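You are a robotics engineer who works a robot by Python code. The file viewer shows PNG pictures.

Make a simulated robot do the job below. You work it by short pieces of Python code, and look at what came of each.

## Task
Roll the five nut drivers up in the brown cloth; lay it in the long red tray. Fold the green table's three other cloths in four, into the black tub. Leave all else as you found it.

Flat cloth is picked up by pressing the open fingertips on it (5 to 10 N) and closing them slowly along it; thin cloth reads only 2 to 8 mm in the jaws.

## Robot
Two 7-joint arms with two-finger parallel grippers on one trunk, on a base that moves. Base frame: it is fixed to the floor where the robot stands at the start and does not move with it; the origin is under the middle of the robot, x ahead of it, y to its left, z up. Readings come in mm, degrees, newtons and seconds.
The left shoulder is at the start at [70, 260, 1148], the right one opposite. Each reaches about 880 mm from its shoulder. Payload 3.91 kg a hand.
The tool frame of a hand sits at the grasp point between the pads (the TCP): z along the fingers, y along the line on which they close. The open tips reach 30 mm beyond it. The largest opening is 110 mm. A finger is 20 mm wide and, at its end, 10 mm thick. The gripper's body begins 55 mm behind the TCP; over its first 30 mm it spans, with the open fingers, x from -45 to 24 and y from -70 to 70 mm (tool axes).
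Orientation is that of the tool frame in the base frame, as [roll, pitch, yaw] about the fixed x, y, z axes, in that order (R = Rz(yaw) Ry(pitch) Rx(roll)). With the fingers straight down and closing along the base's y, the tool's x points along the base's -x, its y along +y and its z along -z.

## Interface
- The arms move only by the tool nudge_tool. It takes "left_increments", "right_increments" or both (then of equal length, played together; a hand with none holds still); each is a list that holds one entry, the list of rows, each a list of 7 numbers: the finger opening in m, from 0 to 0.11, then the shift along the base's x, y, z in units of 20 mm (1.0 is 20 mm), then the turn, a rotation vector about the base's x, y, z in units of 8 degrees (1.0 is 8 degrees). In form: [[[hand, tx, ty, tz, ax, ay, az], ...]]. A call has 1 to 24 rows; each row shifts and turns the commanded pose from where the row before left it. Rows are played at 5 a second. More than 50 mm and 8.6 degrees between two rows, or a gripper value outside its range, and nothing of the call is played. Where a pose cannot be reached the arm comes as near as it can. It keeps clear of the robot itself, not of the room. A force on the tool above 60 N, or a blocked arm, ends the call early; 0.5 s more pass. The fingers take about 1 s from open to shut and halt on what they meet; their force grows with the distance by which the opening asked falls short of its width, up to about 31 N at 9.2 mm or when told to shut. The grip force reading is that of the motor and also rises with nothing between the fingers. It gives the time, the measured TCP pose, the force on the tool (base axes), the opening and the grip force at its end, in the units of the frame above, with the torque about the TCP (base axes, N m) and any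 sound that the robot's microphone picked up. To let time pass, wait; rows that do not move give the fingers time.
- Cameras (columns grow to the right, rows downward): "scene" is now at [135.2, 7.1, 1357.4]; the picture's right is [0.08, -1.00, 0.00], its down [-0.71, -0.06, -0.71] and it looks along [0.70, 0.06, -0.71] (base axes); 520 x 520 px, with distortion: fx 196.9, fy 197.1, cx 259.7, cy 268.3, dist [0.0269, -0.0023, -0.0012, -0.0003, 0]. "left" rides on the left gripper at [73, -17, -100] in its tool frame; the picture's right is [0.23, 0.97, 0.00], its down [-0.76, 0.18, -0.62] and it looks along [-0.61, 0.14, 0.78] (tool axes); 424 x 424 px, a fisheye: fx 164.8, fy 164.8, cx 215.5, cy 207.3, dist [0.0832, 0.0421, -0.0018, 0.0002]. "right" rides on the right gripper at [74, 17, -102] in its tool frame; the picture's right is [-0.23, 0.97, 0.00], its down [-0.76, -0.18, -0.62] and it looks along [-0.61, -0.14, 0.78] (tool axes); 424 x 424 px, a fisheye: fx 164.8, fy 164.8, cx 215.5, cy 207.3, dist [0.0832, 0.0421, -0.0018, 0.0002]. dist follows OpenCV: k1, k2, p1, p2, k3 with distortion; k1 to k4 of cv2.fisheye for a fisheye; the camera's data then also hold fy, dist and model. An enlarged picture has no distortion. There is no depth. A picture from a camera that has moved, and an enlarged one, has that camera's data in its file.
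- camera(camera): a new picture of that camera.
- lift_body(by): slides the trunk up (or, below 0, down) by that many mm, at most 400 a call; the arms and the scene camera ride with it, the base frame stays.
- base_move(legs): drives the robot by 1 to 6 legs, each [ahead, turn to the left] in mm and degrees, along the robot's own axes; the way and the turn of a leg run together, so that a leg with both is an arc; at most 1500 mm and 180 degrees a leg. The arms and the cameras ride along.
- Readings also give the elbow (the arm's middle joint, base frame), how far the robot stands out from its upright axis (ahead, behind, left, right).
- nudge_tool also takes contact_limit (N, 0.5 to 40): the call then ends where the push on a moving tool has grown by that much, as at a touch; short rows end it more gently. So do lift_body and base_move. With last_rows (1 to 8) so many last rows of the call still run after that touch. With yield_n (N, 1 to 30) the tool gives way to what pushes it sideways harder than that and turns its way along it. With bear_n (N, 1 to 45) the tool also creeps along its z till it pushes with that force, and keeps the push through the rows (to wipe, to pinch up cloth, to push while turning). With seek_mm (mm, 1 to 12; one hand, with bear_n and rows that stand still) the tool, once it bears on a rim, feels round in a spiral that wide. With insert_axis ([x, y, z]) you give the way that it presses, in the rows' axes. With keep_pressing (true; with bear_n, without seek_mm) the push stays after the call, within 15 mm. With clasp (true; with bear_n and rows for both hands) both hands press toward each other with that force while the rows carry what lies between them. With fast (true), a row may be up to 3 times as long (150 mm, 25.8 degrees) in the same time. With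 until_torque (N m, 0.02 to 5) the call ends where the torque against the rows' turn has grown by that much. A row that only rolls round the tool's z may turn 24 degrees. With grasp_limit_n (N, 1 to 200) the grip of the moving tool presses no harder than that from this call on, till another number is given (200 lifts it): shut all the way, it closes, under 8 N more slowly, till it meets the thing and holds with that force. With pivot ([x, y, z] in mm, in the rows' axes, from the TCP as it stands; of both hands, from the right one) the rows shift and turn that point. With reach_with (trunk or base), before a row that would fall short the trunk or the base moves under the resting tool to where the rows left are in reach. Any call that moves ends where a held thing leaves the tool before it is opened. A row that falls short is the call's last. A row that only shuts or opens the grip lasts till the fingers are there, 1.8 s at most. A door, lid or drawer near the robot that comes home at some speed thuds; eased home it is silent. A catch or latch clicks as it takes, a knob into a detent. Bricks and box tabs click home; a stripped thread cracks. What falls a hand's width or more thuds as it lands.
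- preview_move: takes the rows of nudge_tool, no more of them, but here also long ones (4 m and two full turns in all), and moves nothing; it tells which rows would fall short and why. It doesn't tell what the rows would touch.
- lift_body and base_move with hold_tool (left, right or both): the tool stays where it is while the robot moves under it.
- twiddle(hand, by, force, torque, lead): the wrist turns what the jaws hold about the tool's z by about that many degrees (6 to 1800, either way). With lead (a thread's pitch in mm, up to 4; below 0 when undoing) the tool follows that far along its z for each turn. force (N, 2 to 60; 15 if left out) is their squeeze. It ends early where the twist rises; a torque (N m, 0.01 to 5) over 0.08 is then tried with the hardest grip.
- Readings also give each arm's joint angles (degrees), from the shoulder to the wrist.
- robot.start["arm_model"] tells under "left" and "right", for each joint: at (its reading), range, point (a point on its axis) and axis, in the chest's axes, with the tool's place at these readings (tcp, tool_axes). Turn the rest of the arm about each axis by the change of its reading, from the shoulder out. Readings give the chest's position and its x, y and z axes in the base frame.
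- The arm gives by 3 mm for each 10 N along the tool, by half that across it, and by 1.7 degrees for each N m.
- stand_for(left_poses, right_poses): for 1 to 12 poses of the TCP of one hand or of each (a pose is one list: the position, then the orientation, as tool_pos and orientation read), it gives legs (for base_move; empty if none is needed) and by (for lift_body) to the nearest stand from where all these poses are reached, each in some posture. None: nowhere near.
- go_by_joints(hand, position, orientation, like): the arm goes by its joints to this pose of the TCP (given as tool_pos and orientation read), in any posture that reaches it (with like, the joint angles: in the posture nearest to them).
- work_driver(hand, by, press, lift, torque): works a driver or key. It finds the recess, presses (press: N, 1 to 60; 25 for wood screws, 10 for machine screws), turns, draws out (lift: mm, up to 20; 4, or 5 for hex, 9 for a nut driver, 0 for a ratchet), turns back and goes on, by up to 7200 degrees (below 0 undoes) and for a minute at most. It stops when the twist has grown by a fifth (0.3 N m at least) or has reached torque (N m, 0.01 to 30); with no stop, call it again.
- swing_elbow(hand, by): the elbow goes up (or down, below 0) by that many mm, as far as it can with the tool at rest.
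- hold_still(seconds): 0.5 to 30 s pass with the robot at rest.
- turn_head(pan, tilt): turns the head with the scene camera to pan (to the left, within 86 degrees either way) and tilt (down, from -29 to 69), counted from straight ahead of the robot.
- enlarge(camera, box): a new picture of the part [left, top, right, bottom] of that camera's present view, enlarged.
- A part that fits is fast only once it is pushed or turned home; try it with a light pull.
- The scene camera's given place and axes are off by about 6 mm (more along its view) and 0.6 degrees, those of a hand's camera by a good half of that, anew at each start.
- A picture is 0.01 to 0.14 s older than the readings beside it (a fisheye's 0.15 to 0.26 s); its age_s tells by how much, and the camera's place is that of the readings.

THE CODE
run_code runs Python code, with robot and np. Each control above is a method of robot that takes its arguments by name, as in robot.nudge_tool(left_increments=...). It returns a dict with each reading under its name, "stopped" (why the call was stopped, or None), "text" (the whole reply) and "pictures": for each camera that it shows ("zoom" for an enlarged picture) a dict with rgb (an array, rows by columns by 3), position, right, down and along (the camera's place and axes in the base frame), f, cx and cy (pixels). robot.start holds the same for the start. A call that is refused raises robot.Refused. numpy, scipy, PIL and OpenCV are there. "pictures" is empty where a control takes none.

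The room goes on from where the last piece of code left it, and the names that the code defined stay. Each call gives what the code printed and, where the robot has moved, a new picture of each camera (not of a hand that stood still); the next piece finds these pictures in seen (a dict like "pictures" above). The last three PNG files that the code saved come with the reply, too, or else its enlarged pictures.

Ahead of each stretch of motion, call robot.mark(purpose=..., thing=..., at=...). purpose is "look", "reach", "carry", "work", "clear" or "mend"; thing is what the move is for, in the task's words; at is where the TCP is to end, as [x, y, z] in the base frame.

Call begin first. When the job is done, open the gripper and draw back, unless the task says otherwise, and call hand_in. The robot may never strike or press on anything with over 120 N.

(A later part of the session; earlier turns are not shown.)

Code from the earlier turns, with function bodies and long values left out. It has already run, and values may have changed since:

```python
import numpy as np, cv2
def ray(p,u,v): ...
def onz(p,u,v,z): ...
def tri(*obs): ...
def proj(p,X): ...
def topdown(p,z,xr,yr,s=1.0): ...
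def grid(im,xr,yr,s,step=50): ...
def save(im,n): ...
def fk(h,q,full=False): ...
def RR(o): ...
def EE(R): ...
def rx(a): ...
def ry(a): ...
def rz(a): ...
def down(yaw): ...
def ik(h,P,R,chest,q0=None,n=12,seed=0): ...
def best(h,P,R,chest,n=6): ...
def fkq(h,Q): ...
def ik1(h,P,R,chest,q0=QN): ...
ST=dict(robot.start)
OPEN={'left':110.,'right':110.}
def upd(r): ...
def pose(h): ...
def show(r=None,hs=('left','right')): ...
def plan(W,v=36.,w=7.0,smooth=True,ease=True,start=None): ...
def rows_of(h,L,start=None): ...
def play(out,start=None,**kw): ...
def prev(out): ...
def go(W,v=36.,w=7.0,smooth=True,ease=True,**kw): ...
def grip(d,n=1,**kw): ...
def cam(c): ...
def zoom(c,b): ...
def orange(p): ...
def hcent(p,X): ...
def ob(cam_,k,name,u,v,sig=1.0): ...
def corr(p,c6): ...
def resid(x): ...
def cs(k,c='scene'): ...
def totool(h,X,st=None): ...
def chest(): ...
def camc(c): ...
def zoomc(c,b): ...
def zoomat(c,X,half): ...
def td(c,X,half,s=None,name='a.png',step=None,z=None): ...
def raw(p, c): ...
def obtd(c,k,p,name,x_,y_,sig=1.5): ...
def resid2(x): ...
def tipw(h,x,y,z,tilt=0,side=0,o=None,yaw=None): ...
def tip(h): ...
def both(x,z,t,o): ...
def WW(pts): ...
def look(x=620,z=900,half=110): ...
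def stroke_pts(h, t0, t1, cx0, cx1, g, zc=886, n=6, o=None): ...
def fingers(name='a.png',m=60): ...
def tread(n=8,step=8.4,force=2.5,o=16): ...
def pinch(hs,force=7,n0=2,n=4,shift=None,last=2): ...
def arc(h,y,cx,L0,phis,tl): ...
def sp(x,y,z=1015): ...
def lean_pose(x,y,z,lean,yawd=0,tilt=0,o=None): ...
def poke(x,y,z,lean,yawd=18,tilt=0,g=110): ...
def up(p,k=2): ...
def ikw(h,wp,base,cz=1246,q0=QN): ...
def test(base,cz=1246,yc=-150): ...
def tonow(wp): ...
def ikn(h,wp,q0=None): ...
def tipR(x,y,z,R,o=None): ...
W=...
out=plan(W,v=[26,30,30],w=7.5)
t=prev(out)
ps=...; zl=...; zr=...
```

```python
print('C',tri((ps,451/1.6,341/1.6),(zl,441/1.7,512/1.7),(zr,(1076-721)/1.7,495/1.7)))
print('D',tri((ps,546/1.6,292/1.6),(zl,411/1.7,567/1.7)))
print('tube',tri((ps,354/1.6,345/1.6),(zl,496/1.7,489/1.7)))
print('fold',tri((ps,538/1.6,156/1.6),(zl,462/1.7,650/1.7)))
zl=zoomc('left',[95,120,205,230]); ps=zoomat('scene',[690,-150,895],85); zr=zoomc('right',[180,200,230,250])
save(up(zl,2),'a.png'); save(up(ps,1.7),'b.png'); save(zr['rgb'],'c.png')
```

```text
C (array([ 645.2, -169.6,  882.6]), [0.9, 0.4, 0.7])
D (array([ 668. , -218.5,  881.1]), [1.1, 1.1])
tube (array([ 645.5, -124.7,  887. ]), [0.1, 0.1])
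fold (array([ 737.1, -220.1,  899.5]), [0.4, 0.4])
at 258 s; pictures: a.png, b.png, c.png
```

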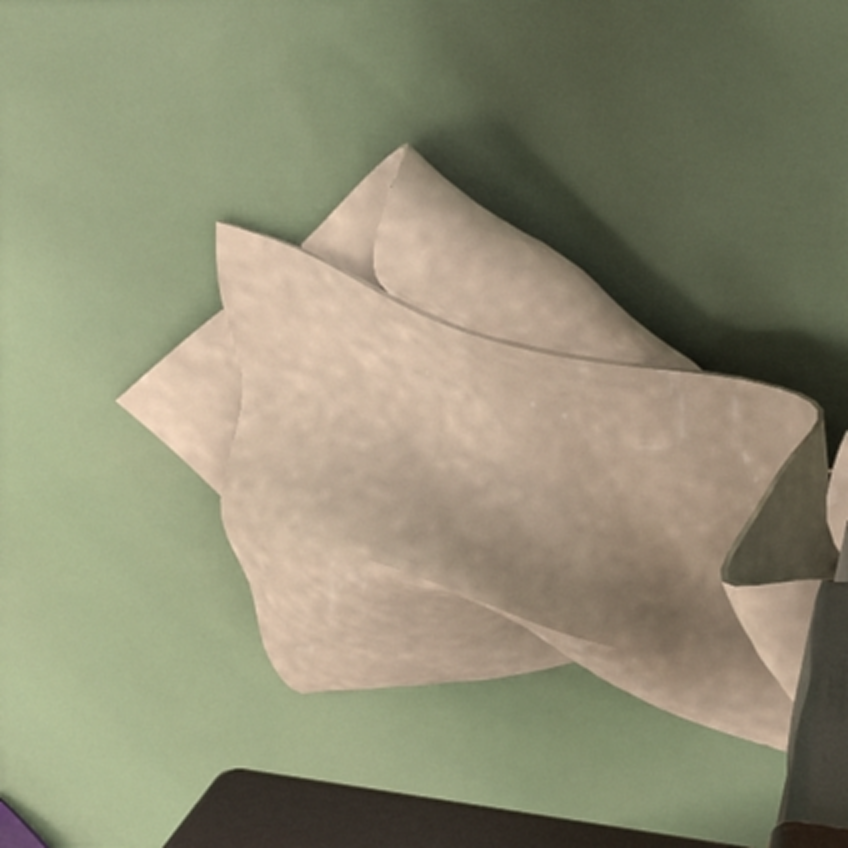

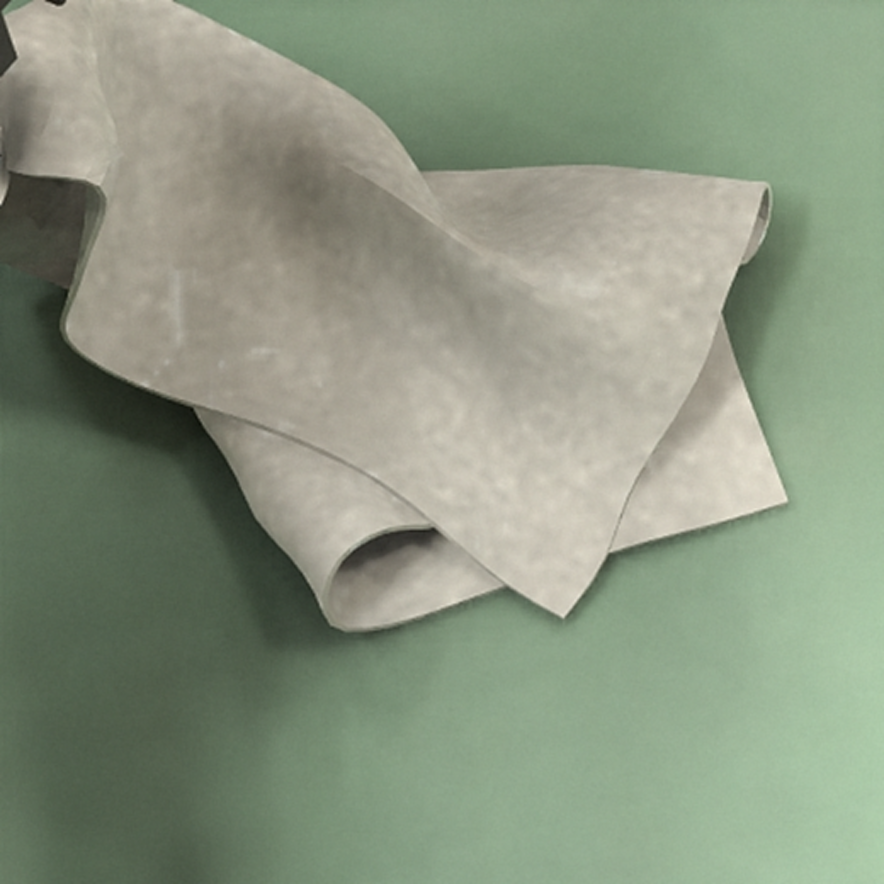

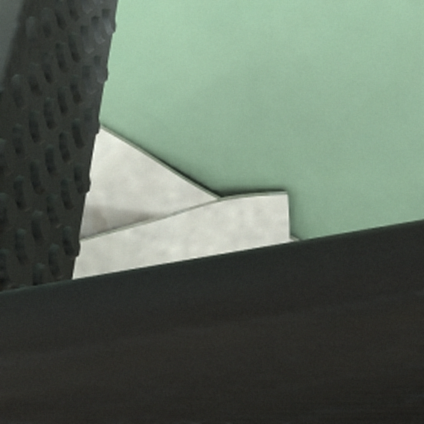

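```python
az=15; u=np.array([np.cos(np.radians(az)),np.sin(np.radians(az)),0])
Rp=rz(az)@ry(-12)@down(-90); Cc=np.array([645.2,-169.6,881.5])
cax=rz(az)@ry(-12)@np.array([1,0,0]); print(cax)
pad=Cc+12.5*u+[0,0,8*np.sin(np.radians(12))]; T=pad+17*cax; print(T)
W={'right':[tipR(T[0]-12,T[1]-12,T[2]+40,Rp,34),tipR(T[0],T[1],T[2]+6,Rp,34)]}
out=plan(W,v=[32,18]); t=prev(out); print(t)
if 'every row' in t:
    robot.mark(purpose='reach',thing='white cloth',at=[round(a) for a in W['right'][-1][0]])
    r=play(out); show(r); print(tip('right'))
    td('right',[655,-175,882],45,name='a.png',step=10); save(up(zoomc('right',[170,135,260,225]),1.8),'b.png'); save(up(zoomc('left',[95,120,175,200]),1.8),'c.png')
```

```text
[0.9 0.3 0.2]
[ 673.3 -162.1  886.7]
every row is in reach
  left pos [718.0, -49.8, 985.0] ori [180.0, 0.5, 147.6] F [-0.3, -0.2, 0.0] gap 1.9 grip 31.3 q [110, 31, -123, 110, -63, 8, 145]
  right pos [667.5, -164.3, 922.2] ori [-167.9, 0.1, -74.8] F [0.6, 0.2, 0.2] gap 35.0 grip 0.0 q [98, -18, -116, 83, -59, 0, 76]
  | right joints allow a turn about the tool's z of: [100.0, -250.0]
[ 673.6 -162.6  892.9]
at 260 s; pictures: scene, right, a.png, b.png, c.png
```

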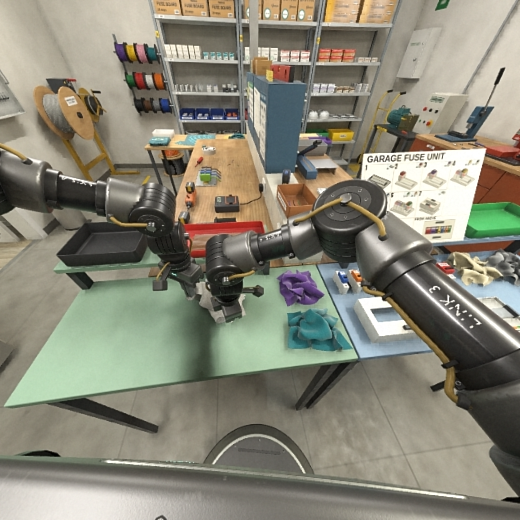

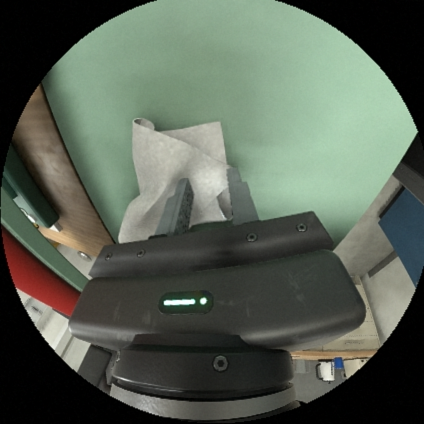

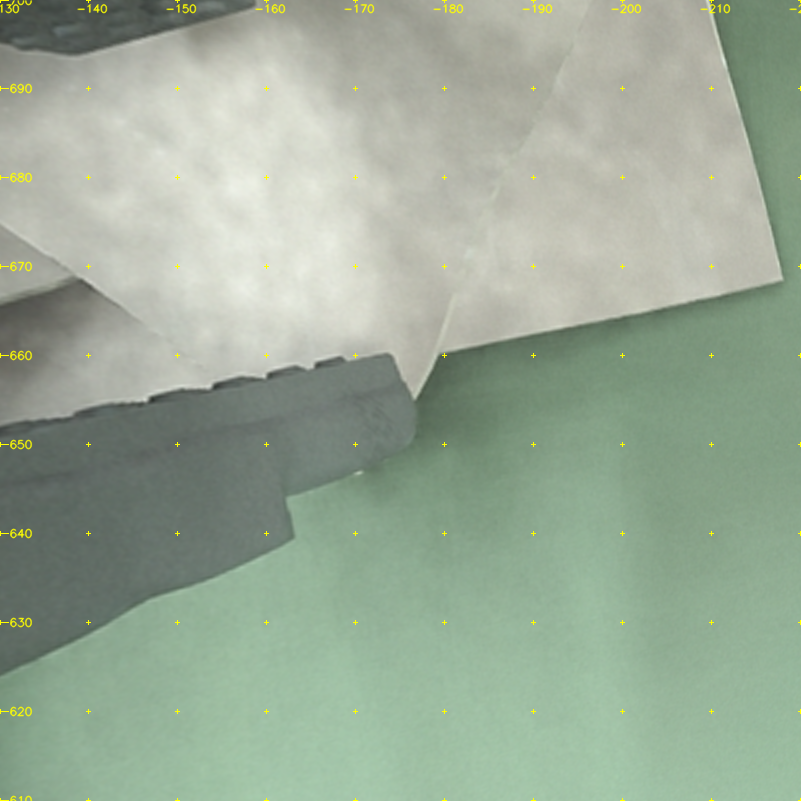

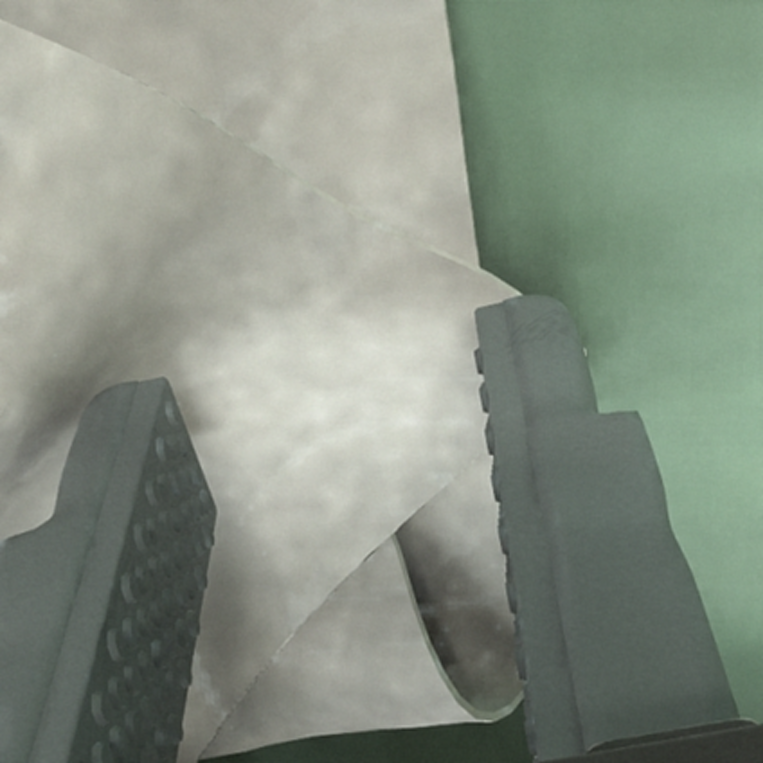

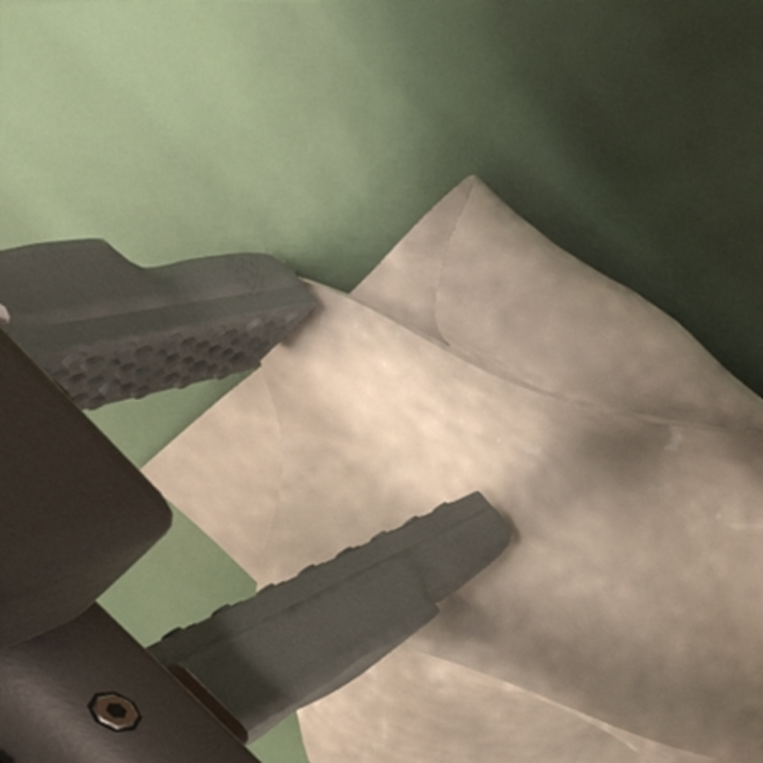

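```python
robot.mark(purpose='work',thing='white cloth',at=[615,-178,916])
p,R=pose('right')
r=play({'right':[(p+[0.2,-0.7,-3*(i+1)],R,34) for i in range(3)]},contact_limit=2.5); show(r,('right',)); print(tip('right'))
p,R=pose('right')
if ST['right_force'][2]>1.2:
    r=go({'right':[(p-55*u+[0,0,-0.6],R,34)]},v=12); show(r,('right',)); print(tip('right'))
td('right',[630,-175,882],70,name='a.png',step=10); save(up(zoomc('left',[85,100,195,210]),1.8),'c.png')
```

```text
STOPPED: stopped in row 3 (right hand): the force on the tool changed by as much as was asked; the commanded pose now lies on the row's line, as far along as the tool got
  right pos [668.1, -164.3, 916.6] ori [-168.0, 0.2, -74.9] F [0.4, 0.4, 0.4] gap 31.9 grip 0.1 q [95, -18, -113, 82, -61, -2, 74]
  | right joints allow a turn about the tool's z of: [110.0, -250.0]
  | stopped in row 3 (right hand): the force on the tool changed by as much as was asked; the commanded pose now lies on the row's line, as far along as the tool got
[ 674.1 -162.6  887.3]
at 261 s; pictures: scene, right, a.png, c.png
```

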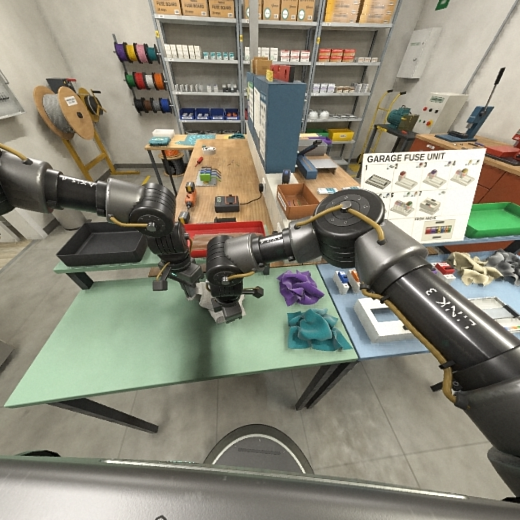

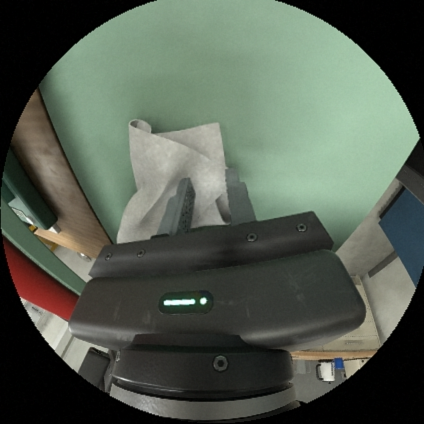

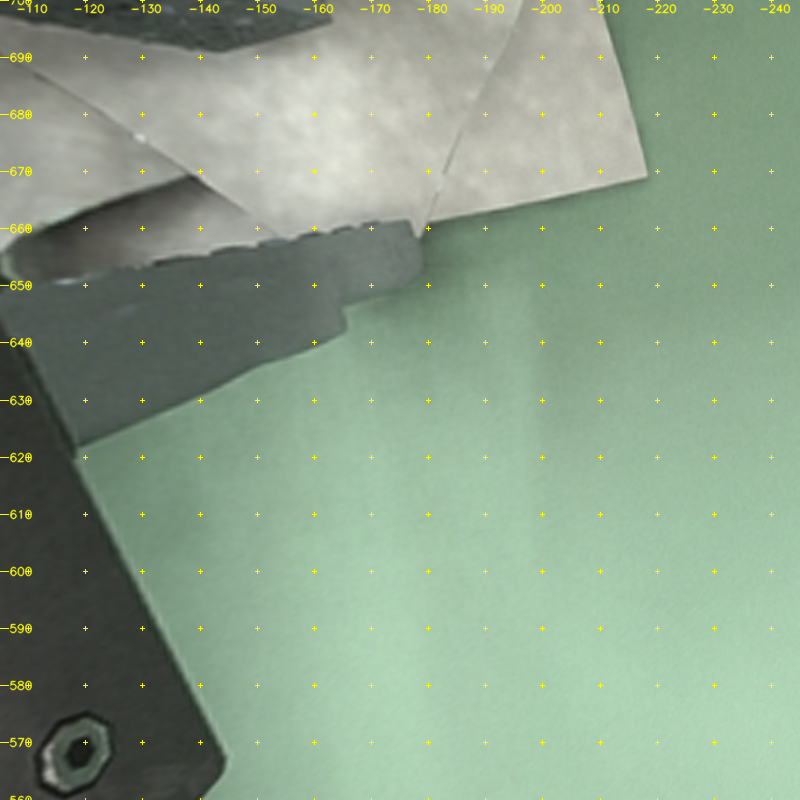

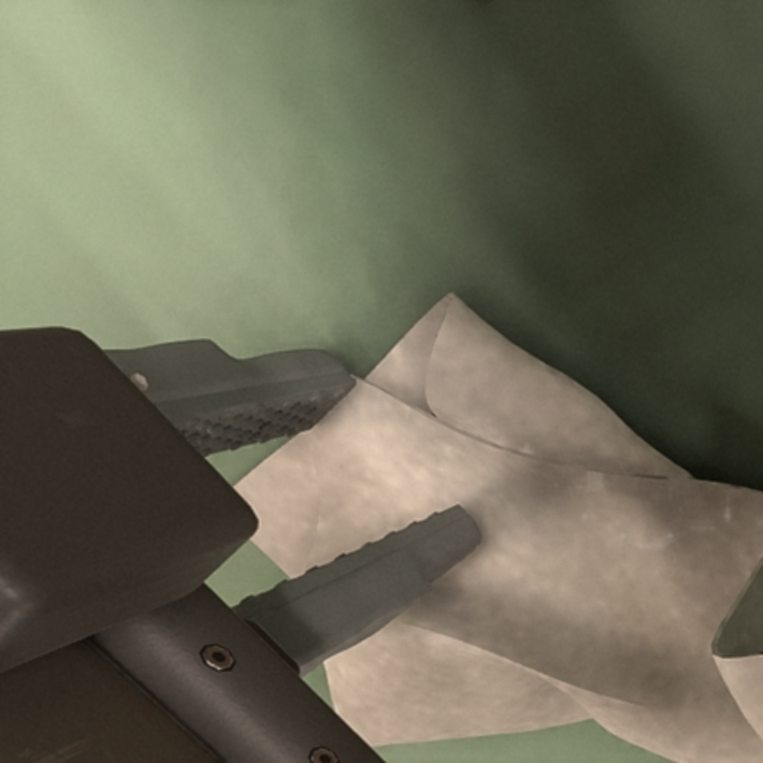

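```python
p,R=pose('right'); OPEN['right']=32
r=go({'right':[(p-2*u+[0,0,-1.3],R,32),(p-55*u+[0,0,-1.3],R,32)]},v=[2.5,12],smooth=False); show(r,('right',)); print(tip('right'))
td('right',[630,-175,882],70,name='a.png',step=10); save(up(zoomc('left',[85,100,195,210]),1.8),'c.png')
```

```text
right pos [614.7, -178.6, 916.2] ori [-167.9, 0.2, -74.9] F [0.7, 1.0, 2.5] gap 31.7 grip 0.1 q [95, -15, -112, 96, -64, -8, 84]
  | right joints allow a turn about the tool's z of: [90.0, -130.0]
[ 620.7 -176.9  886.9]
at 263 s; pictures: scene, right, a.png, c.png
```

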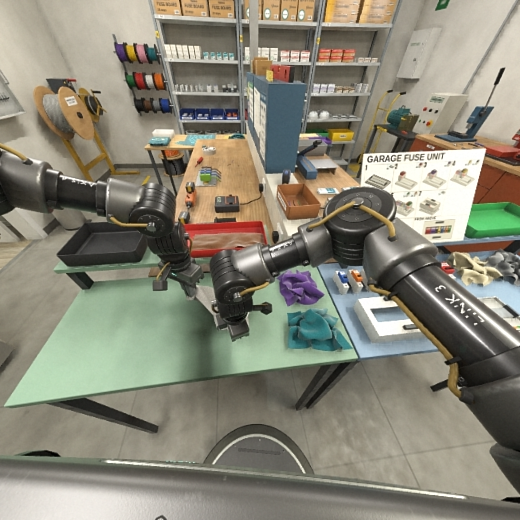

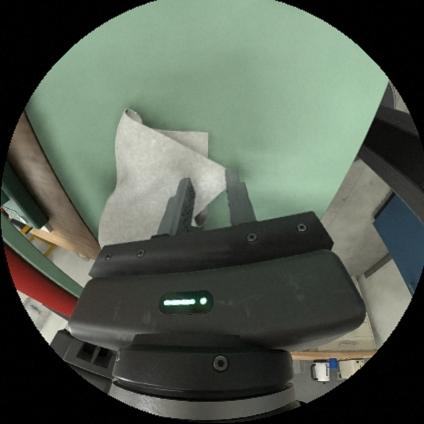

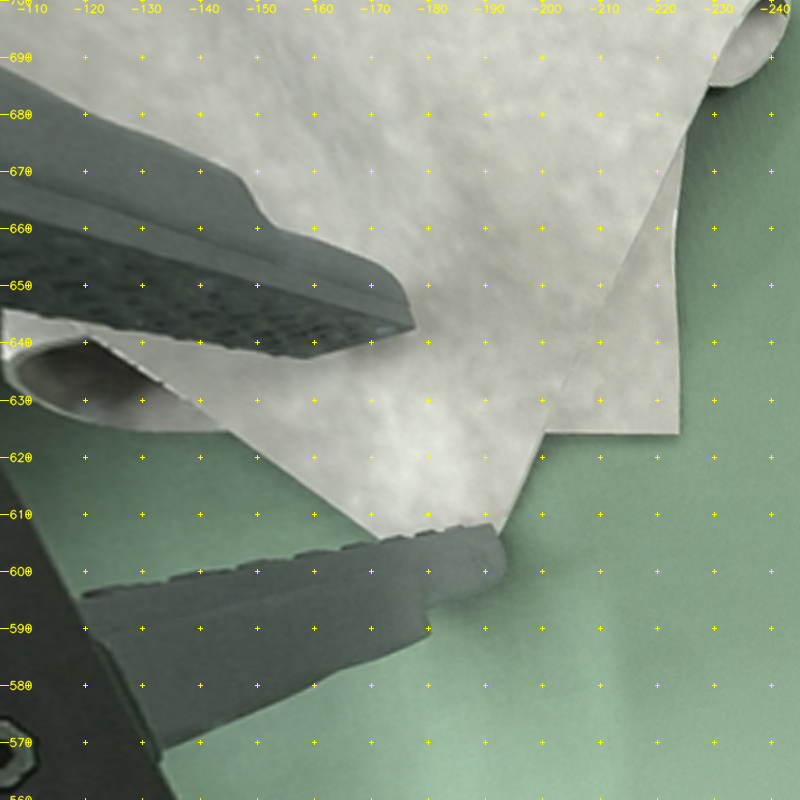

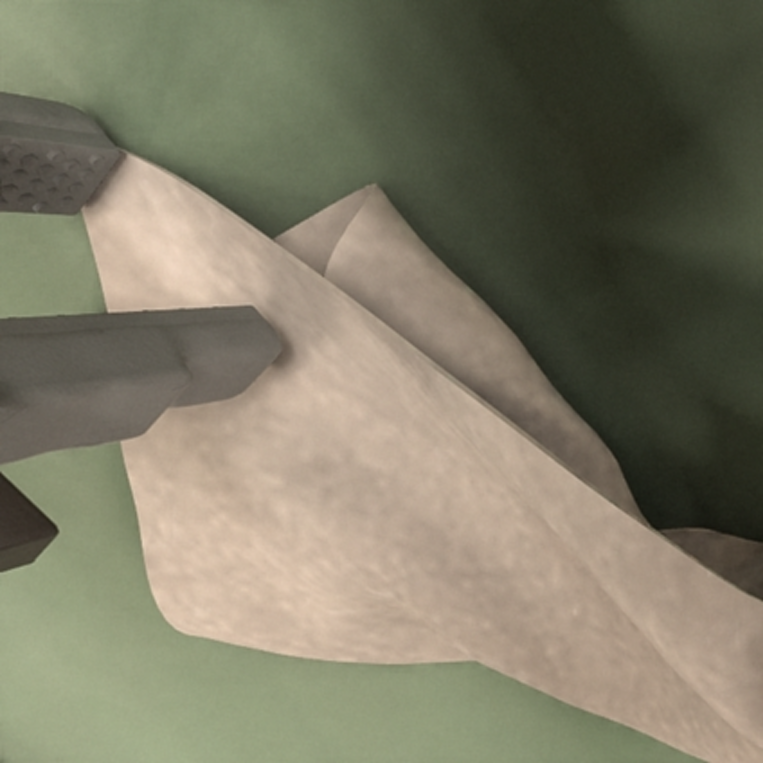

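```python
p,R=pose('right'); u2=np.array([np.cos(np.radians(12)),np.sin(np.radians(12)),0])
W={'right':[(p-50*u2+[0,0,-0.9],R,32)],'left':[tipw('left',678,-68,978,yaw=108,o=0)]}
out=plan(W,v=12,w=7); t=prev(out); print(t)
if 'every row' in t:
    r=play(out); show(r); print(tip('right'),tip('left'))
    td('right',[590,-185,882],70,name='a.png',step=10); save(up(zoomat('left',[620,-160,890],90),1.8),'c.png')
```

```text
every row is in reach
  left pos [678.1, -68.7, 1007.8] ori [-179.8, -0.1, 107.9] F [-0.3, -0.2, 0.2] gap 1.9 grip 31.2 q [114, 29, -122, 119, -62, 9, 115]
  right pos [565.2, -189.3, 916.1] ori [-168.0, 0.2, -74.8] F [1.0, 0.5, 4.3] gap 31.7 grip 0.2 q [96, -15, -111, 107, -66, -13, 95]
  | left joints allow a turn about the tool's z of: [290.0, -50.0]
  | right joints allow a turn about the tool's z of: [80.0, -170.0]
[ 571.2 -187.6  886.8] [678.  -68.7 977.8]
at 265 s; pictures: scene, right, left, a.png, c.png
```

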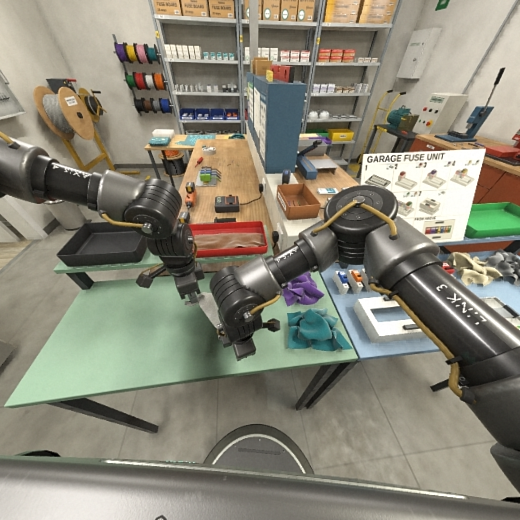

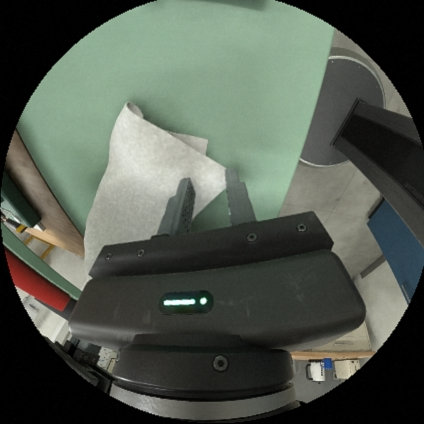

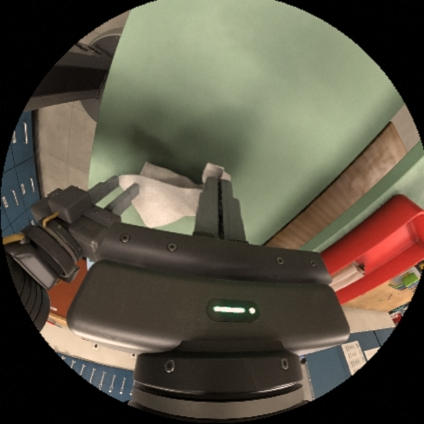

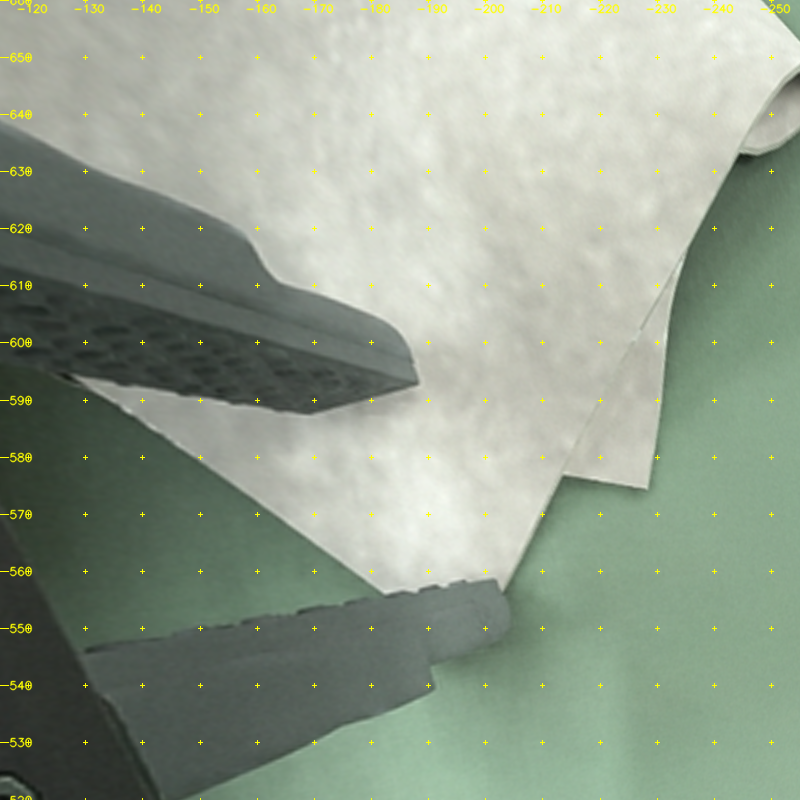

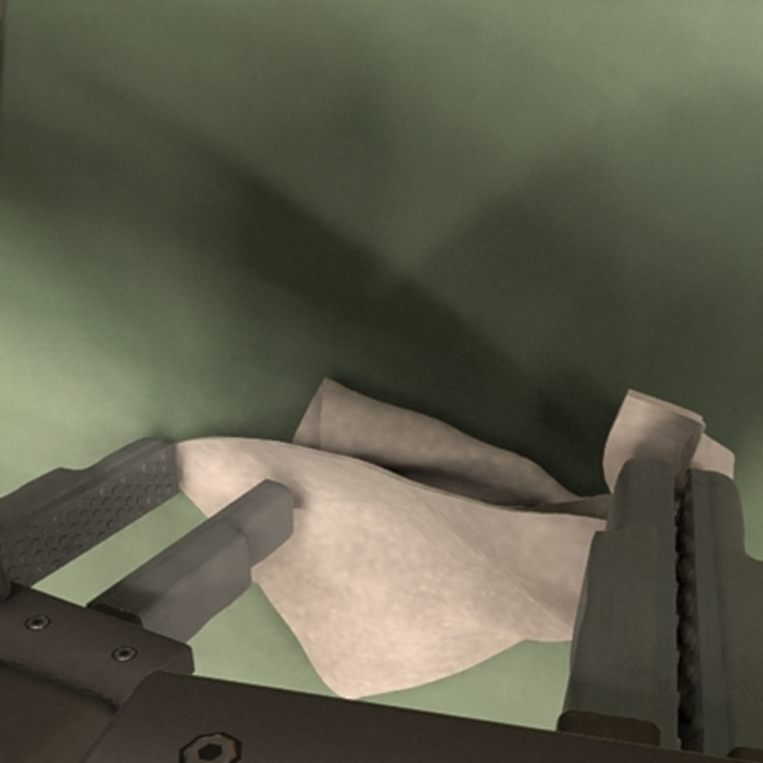

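```python
face=np.array([556.1,-191.6,0]); L=[]
for tl,zc in ((-6,881.2),(0,881.6)):
    Rk=rz(az)@ry(tl)@down(-90); ck=rz(az)@ry(tl)@np.array([1,0,0]); Tk=face+15.5*ck+[0,0,zc+7*np.sin(np.radians(-tl))]
    L.append(tipR(Tk[0],Tk[1],Tk[2],Rk,31.7))
OPEN['right']=31.7
r=play({'right':L}); show(r,('right',)); print(tip('right'))
z0=zoomc('right',[160,130,255,225])
r=pinch(['right'],force=7,n0=1,n=6,shift={'right':list(14*u)}); show(r,('right',)); print(tip('right'))
save(np.hstack([up(z0,1.7),up(zoomc('right',[160,130,255,225]),1.7)]),'a.png'); save(up(zoomat('left',[590,-180,890],50),1.8),'c.png')
```

```text
right pos [571.1, -187.5, 912.4] ori [-179.5, 0.0, -74.9] F [0.5, -0.2, 6.4] gap 31.9 grip 0.2 q [95, -15, -110, 97, -67, 1, 85]
  | right joints allow a turn about the tool's z of: [90.0, -150.0]
[ 571.4 -187.4  882.4]
  right pos [584.1, -183.5, 912.5] ori [-179.6, -0.1, -75.1] F [-0.7, -0.4, 8.9] gap 2.4 grip 31.3 q [95, -16, -111, 93, -67, 3, 83]
  | right joints allow a turn about the tool's z of: [90.0, -260.0]
[ 584.3 -183.5  882.5]
at 268 s; pictures: scene, right, a.png, c.png
```

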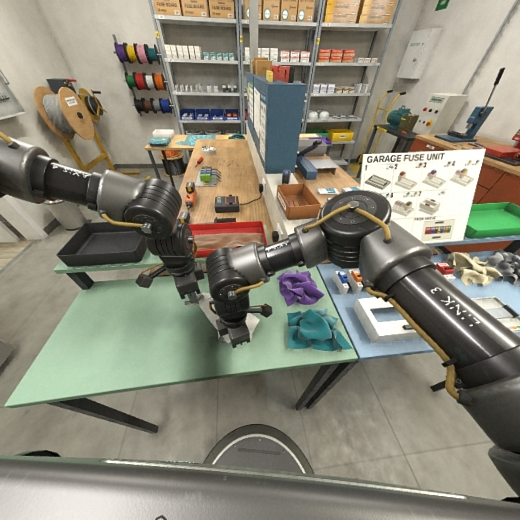

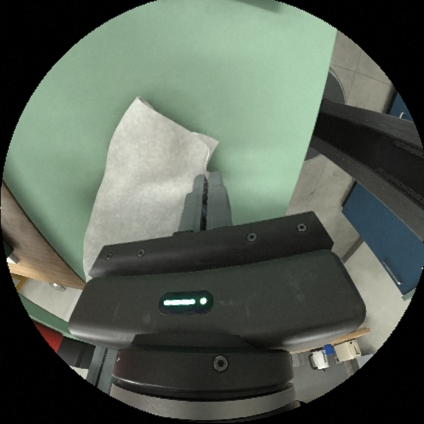

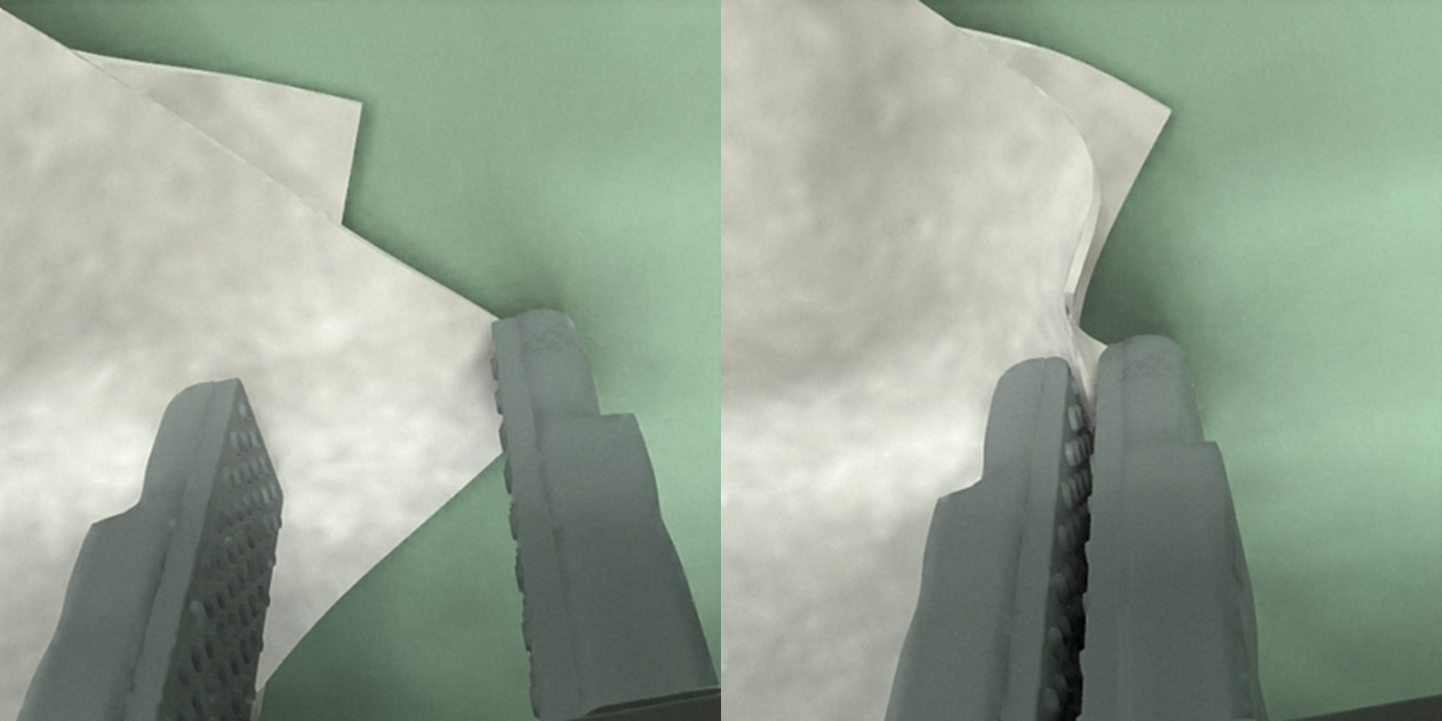

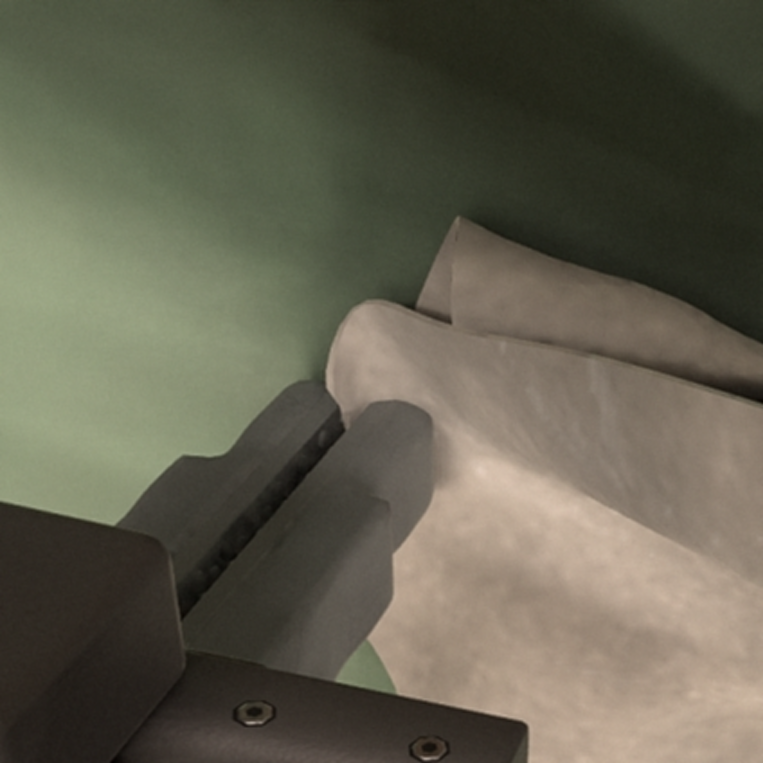

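```python
W={'left':[tipw('left',668,-72,995,yaw=104,o=0),tipw('left',630,-100,1060,yaw=95,o=0),tipw('left',590,-112,1130,yaw=90,o=0)],
   'right':[tipw('right',585,-190,910,yaw=-74,o=0),tipw('right',588,-245,1020,yaw=-62,o=0),tipw('right',590,-275,1130,yaw=-52,o=0)]}
out=plan(W,v=[16,30,32]); t=prev(out); print(t)
print([round(np.linalg.norm(a[0]-b[0])) for a,b in zip(out['left'],out['right'])])
if 'every row' in t:
    robot.mark(purpose='work',thing='white cloth',at=[590,-275,1160])
    r=play(out); show(r); print(tip('left'),tip('right'))
    ps=zoomc('scene',[180,255,310,385]); save(up(ps,1.7),'a.png'); fingers('b.png',100)
```

```text
every row is in reach
[174, 169, 164, 160, 157, 156, 156, 156, 158, 161, 163]
  left pos [590.0, -111.9, 1160.3] ori [179.8, 0.1, 90.0] F [-0.3, -0.2, 0.1] gap 1.9 grip 31.0 q [134, 25, -108, 131, -64, 30, 117]
  right pos [590.4, -275.3, 1157.3] ori [179.8, -0.1, -51.8] F [-0.1, 0.0, -0.4] gap 2.4 grip 31.2 q [127, 1, -102, 107, -66, 32, 58]
  | left joints allow a turn about the tool's z of: [290.0, -50.0]
  | right joints allow a turn about the tool's z of: [110.0, -240.0]
[ 590.1 -112.  1130.3] [ 590.4 -275.4 1127.3]
at 272 s; pictures: scene, right, left, a.png, b.png
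```

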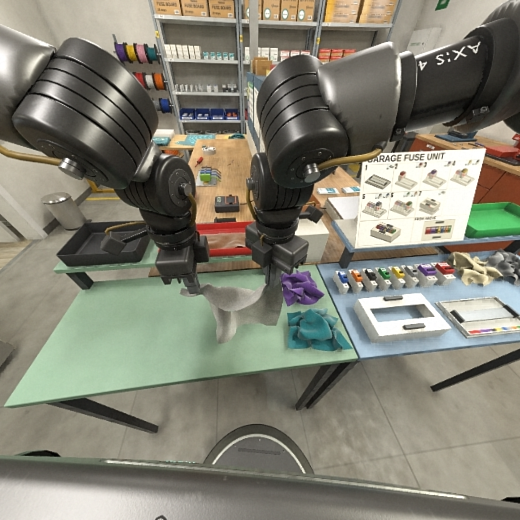

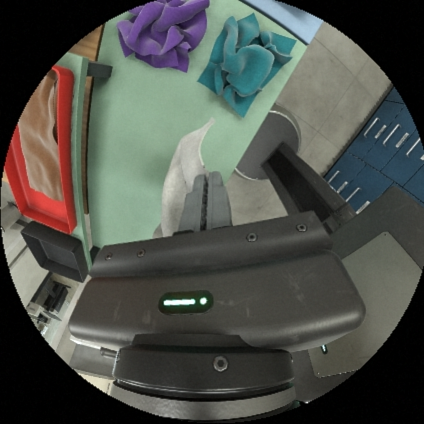

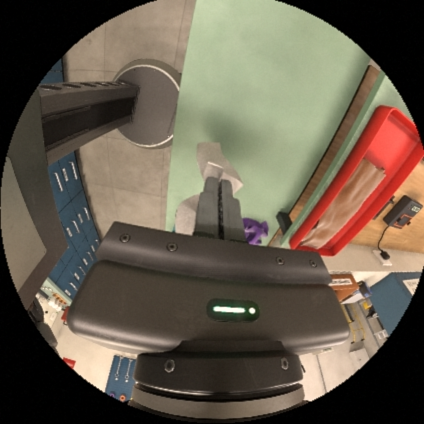

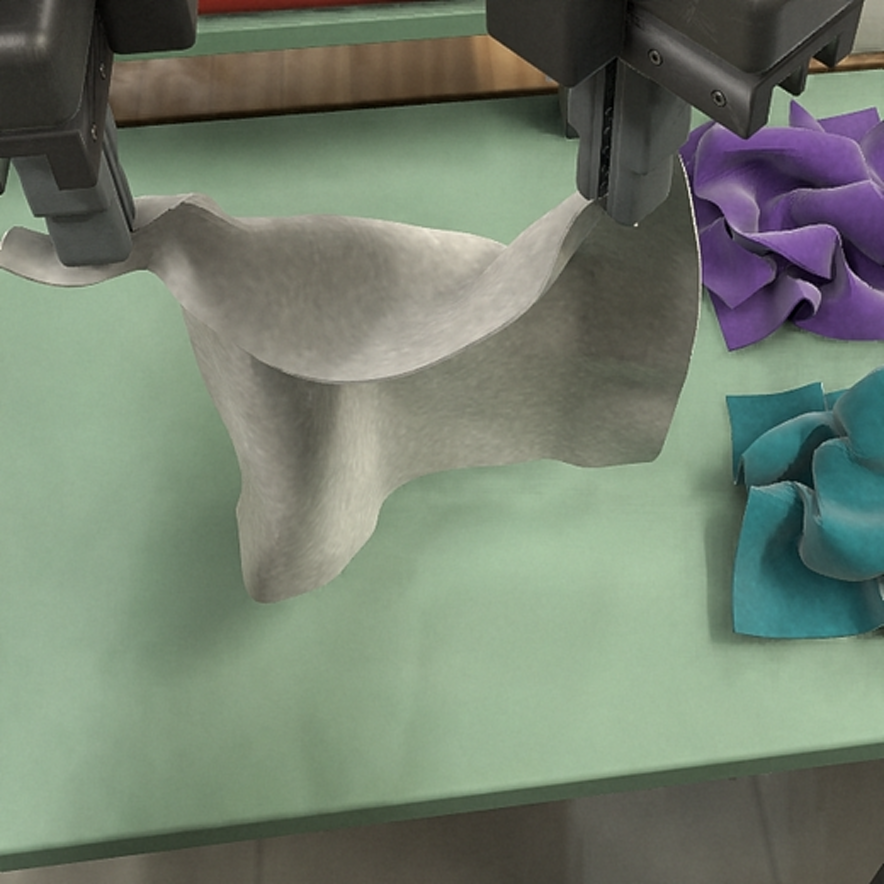

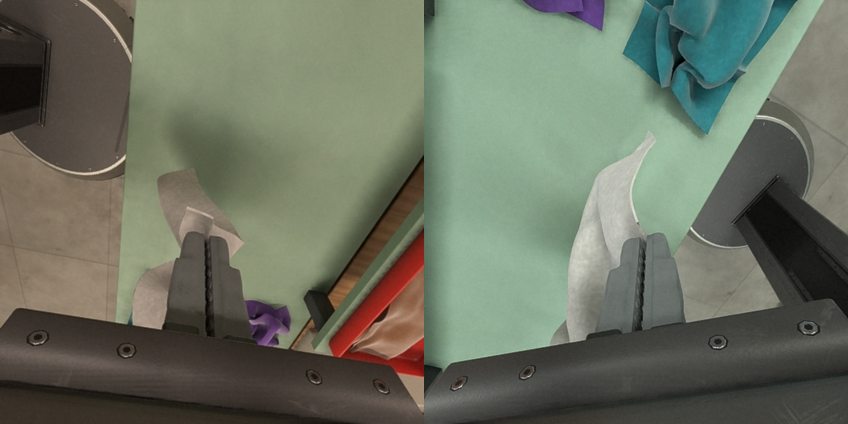

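```python
W={'left':[tipw('left',592,-85,1130,yaw=96,o=0)],'right':[tipw('right',590,-283,1130,yaw=-62,o=0)]}
r=go(W,v=5,ease=False,contact_limit=2.5); show(r); print(tip('left'),tip('right'),np.linalg.norm(tip('left')-tip('right')))
ps=zoomc('scene',[165,250,305,390]); save(up(ps,1.7),'a.png'); fingers('b.png',100)
```

```text
left pos [591.6, -85.2, 1159.6] ori [179.7, -0.3, 96.2] F [-0.3, -0.4, 0.1] gap 1.9 grip 31.5 q [135, 28, -110, 133, -64, 30, 121]
  right pos [590.1, -283.2, 1159.7] ori [179.8, 0.0, -62.1] F [0.2, 0.5, 0.1] gap 2.4 grip 30.9 q [127, 2, -101, 107, -68, 32, 68]
  | left joints allow a turn about the tool's z of: [290.0, -50.0]
  | right joints allow a turn about the tool's z of: [100.0, -250.0]
[ 591.7  -85.  1129.6] [ 590.  -283.2 1129.7] 198.2297131723448
at 277 s; pictures: scene, right, left, a.png, b.png
```

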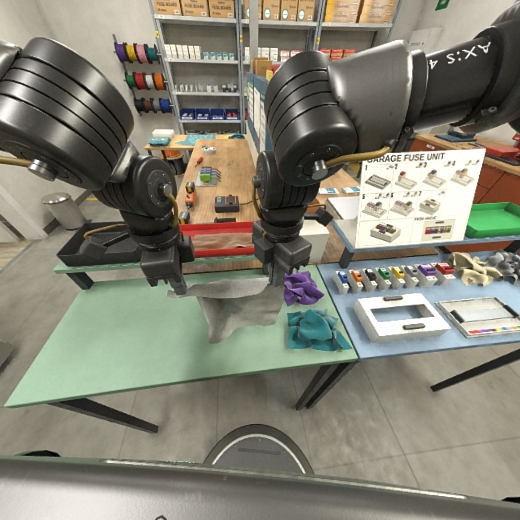

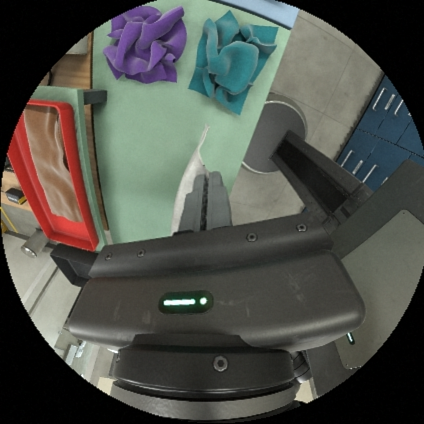

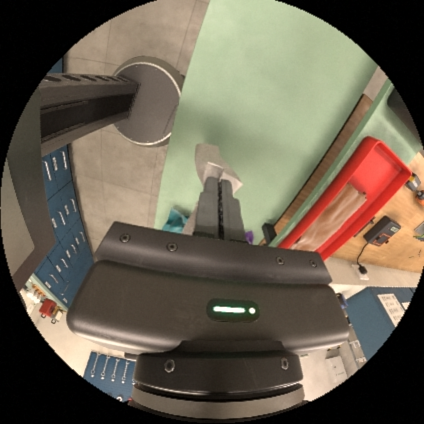

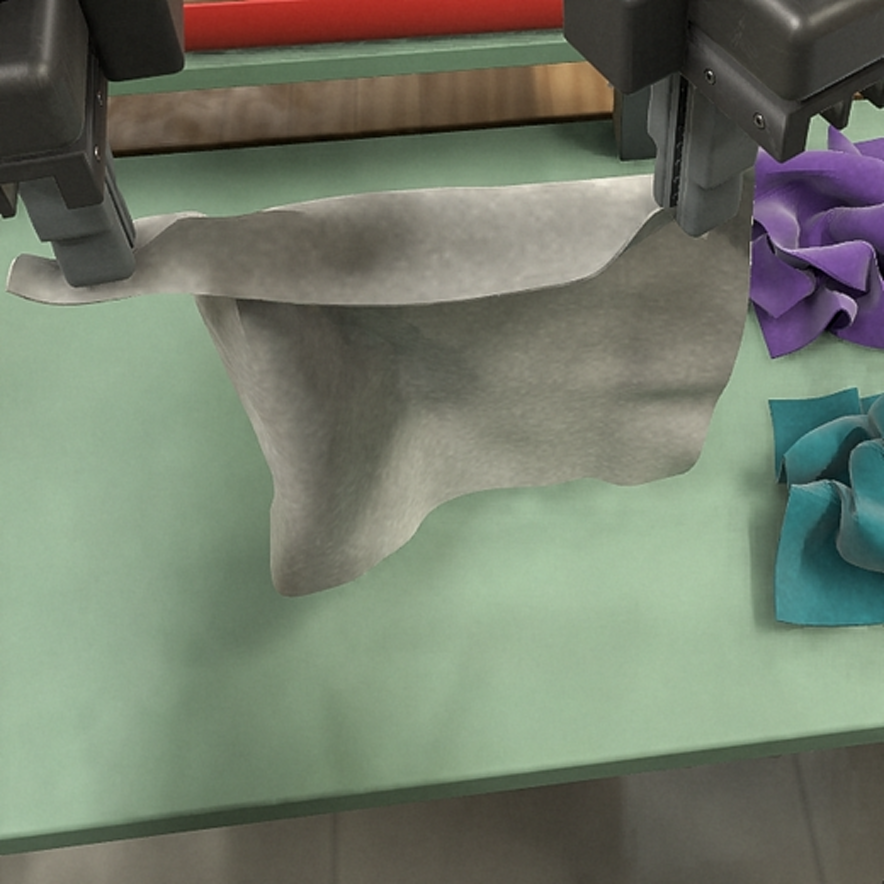

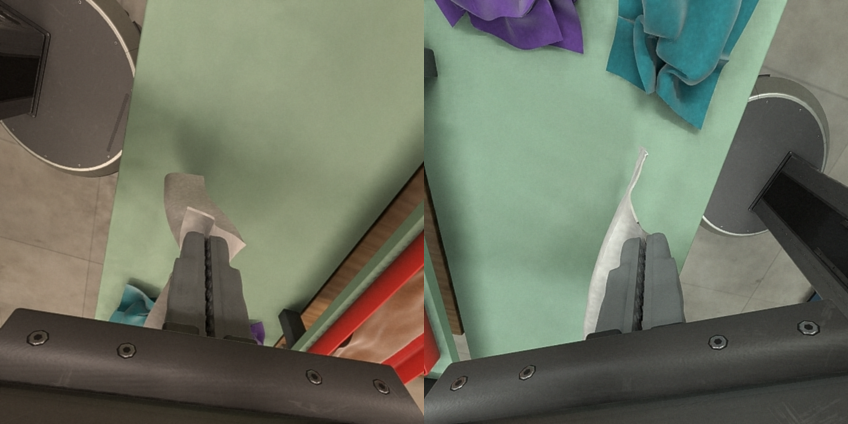

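```python
zl=zoomc('left',[180,135,260,215]); save(up(zl,2),'a.png')
ps=zoomc('scene',[165,265,245,345]); save(up(ps,1.7),'b.png')
zr=zoomc('right',[165,115,245,235]); save(up(zr,2),'c.png')
```

```text
at 278 s; pictures: a.png, b.png, c.png
```

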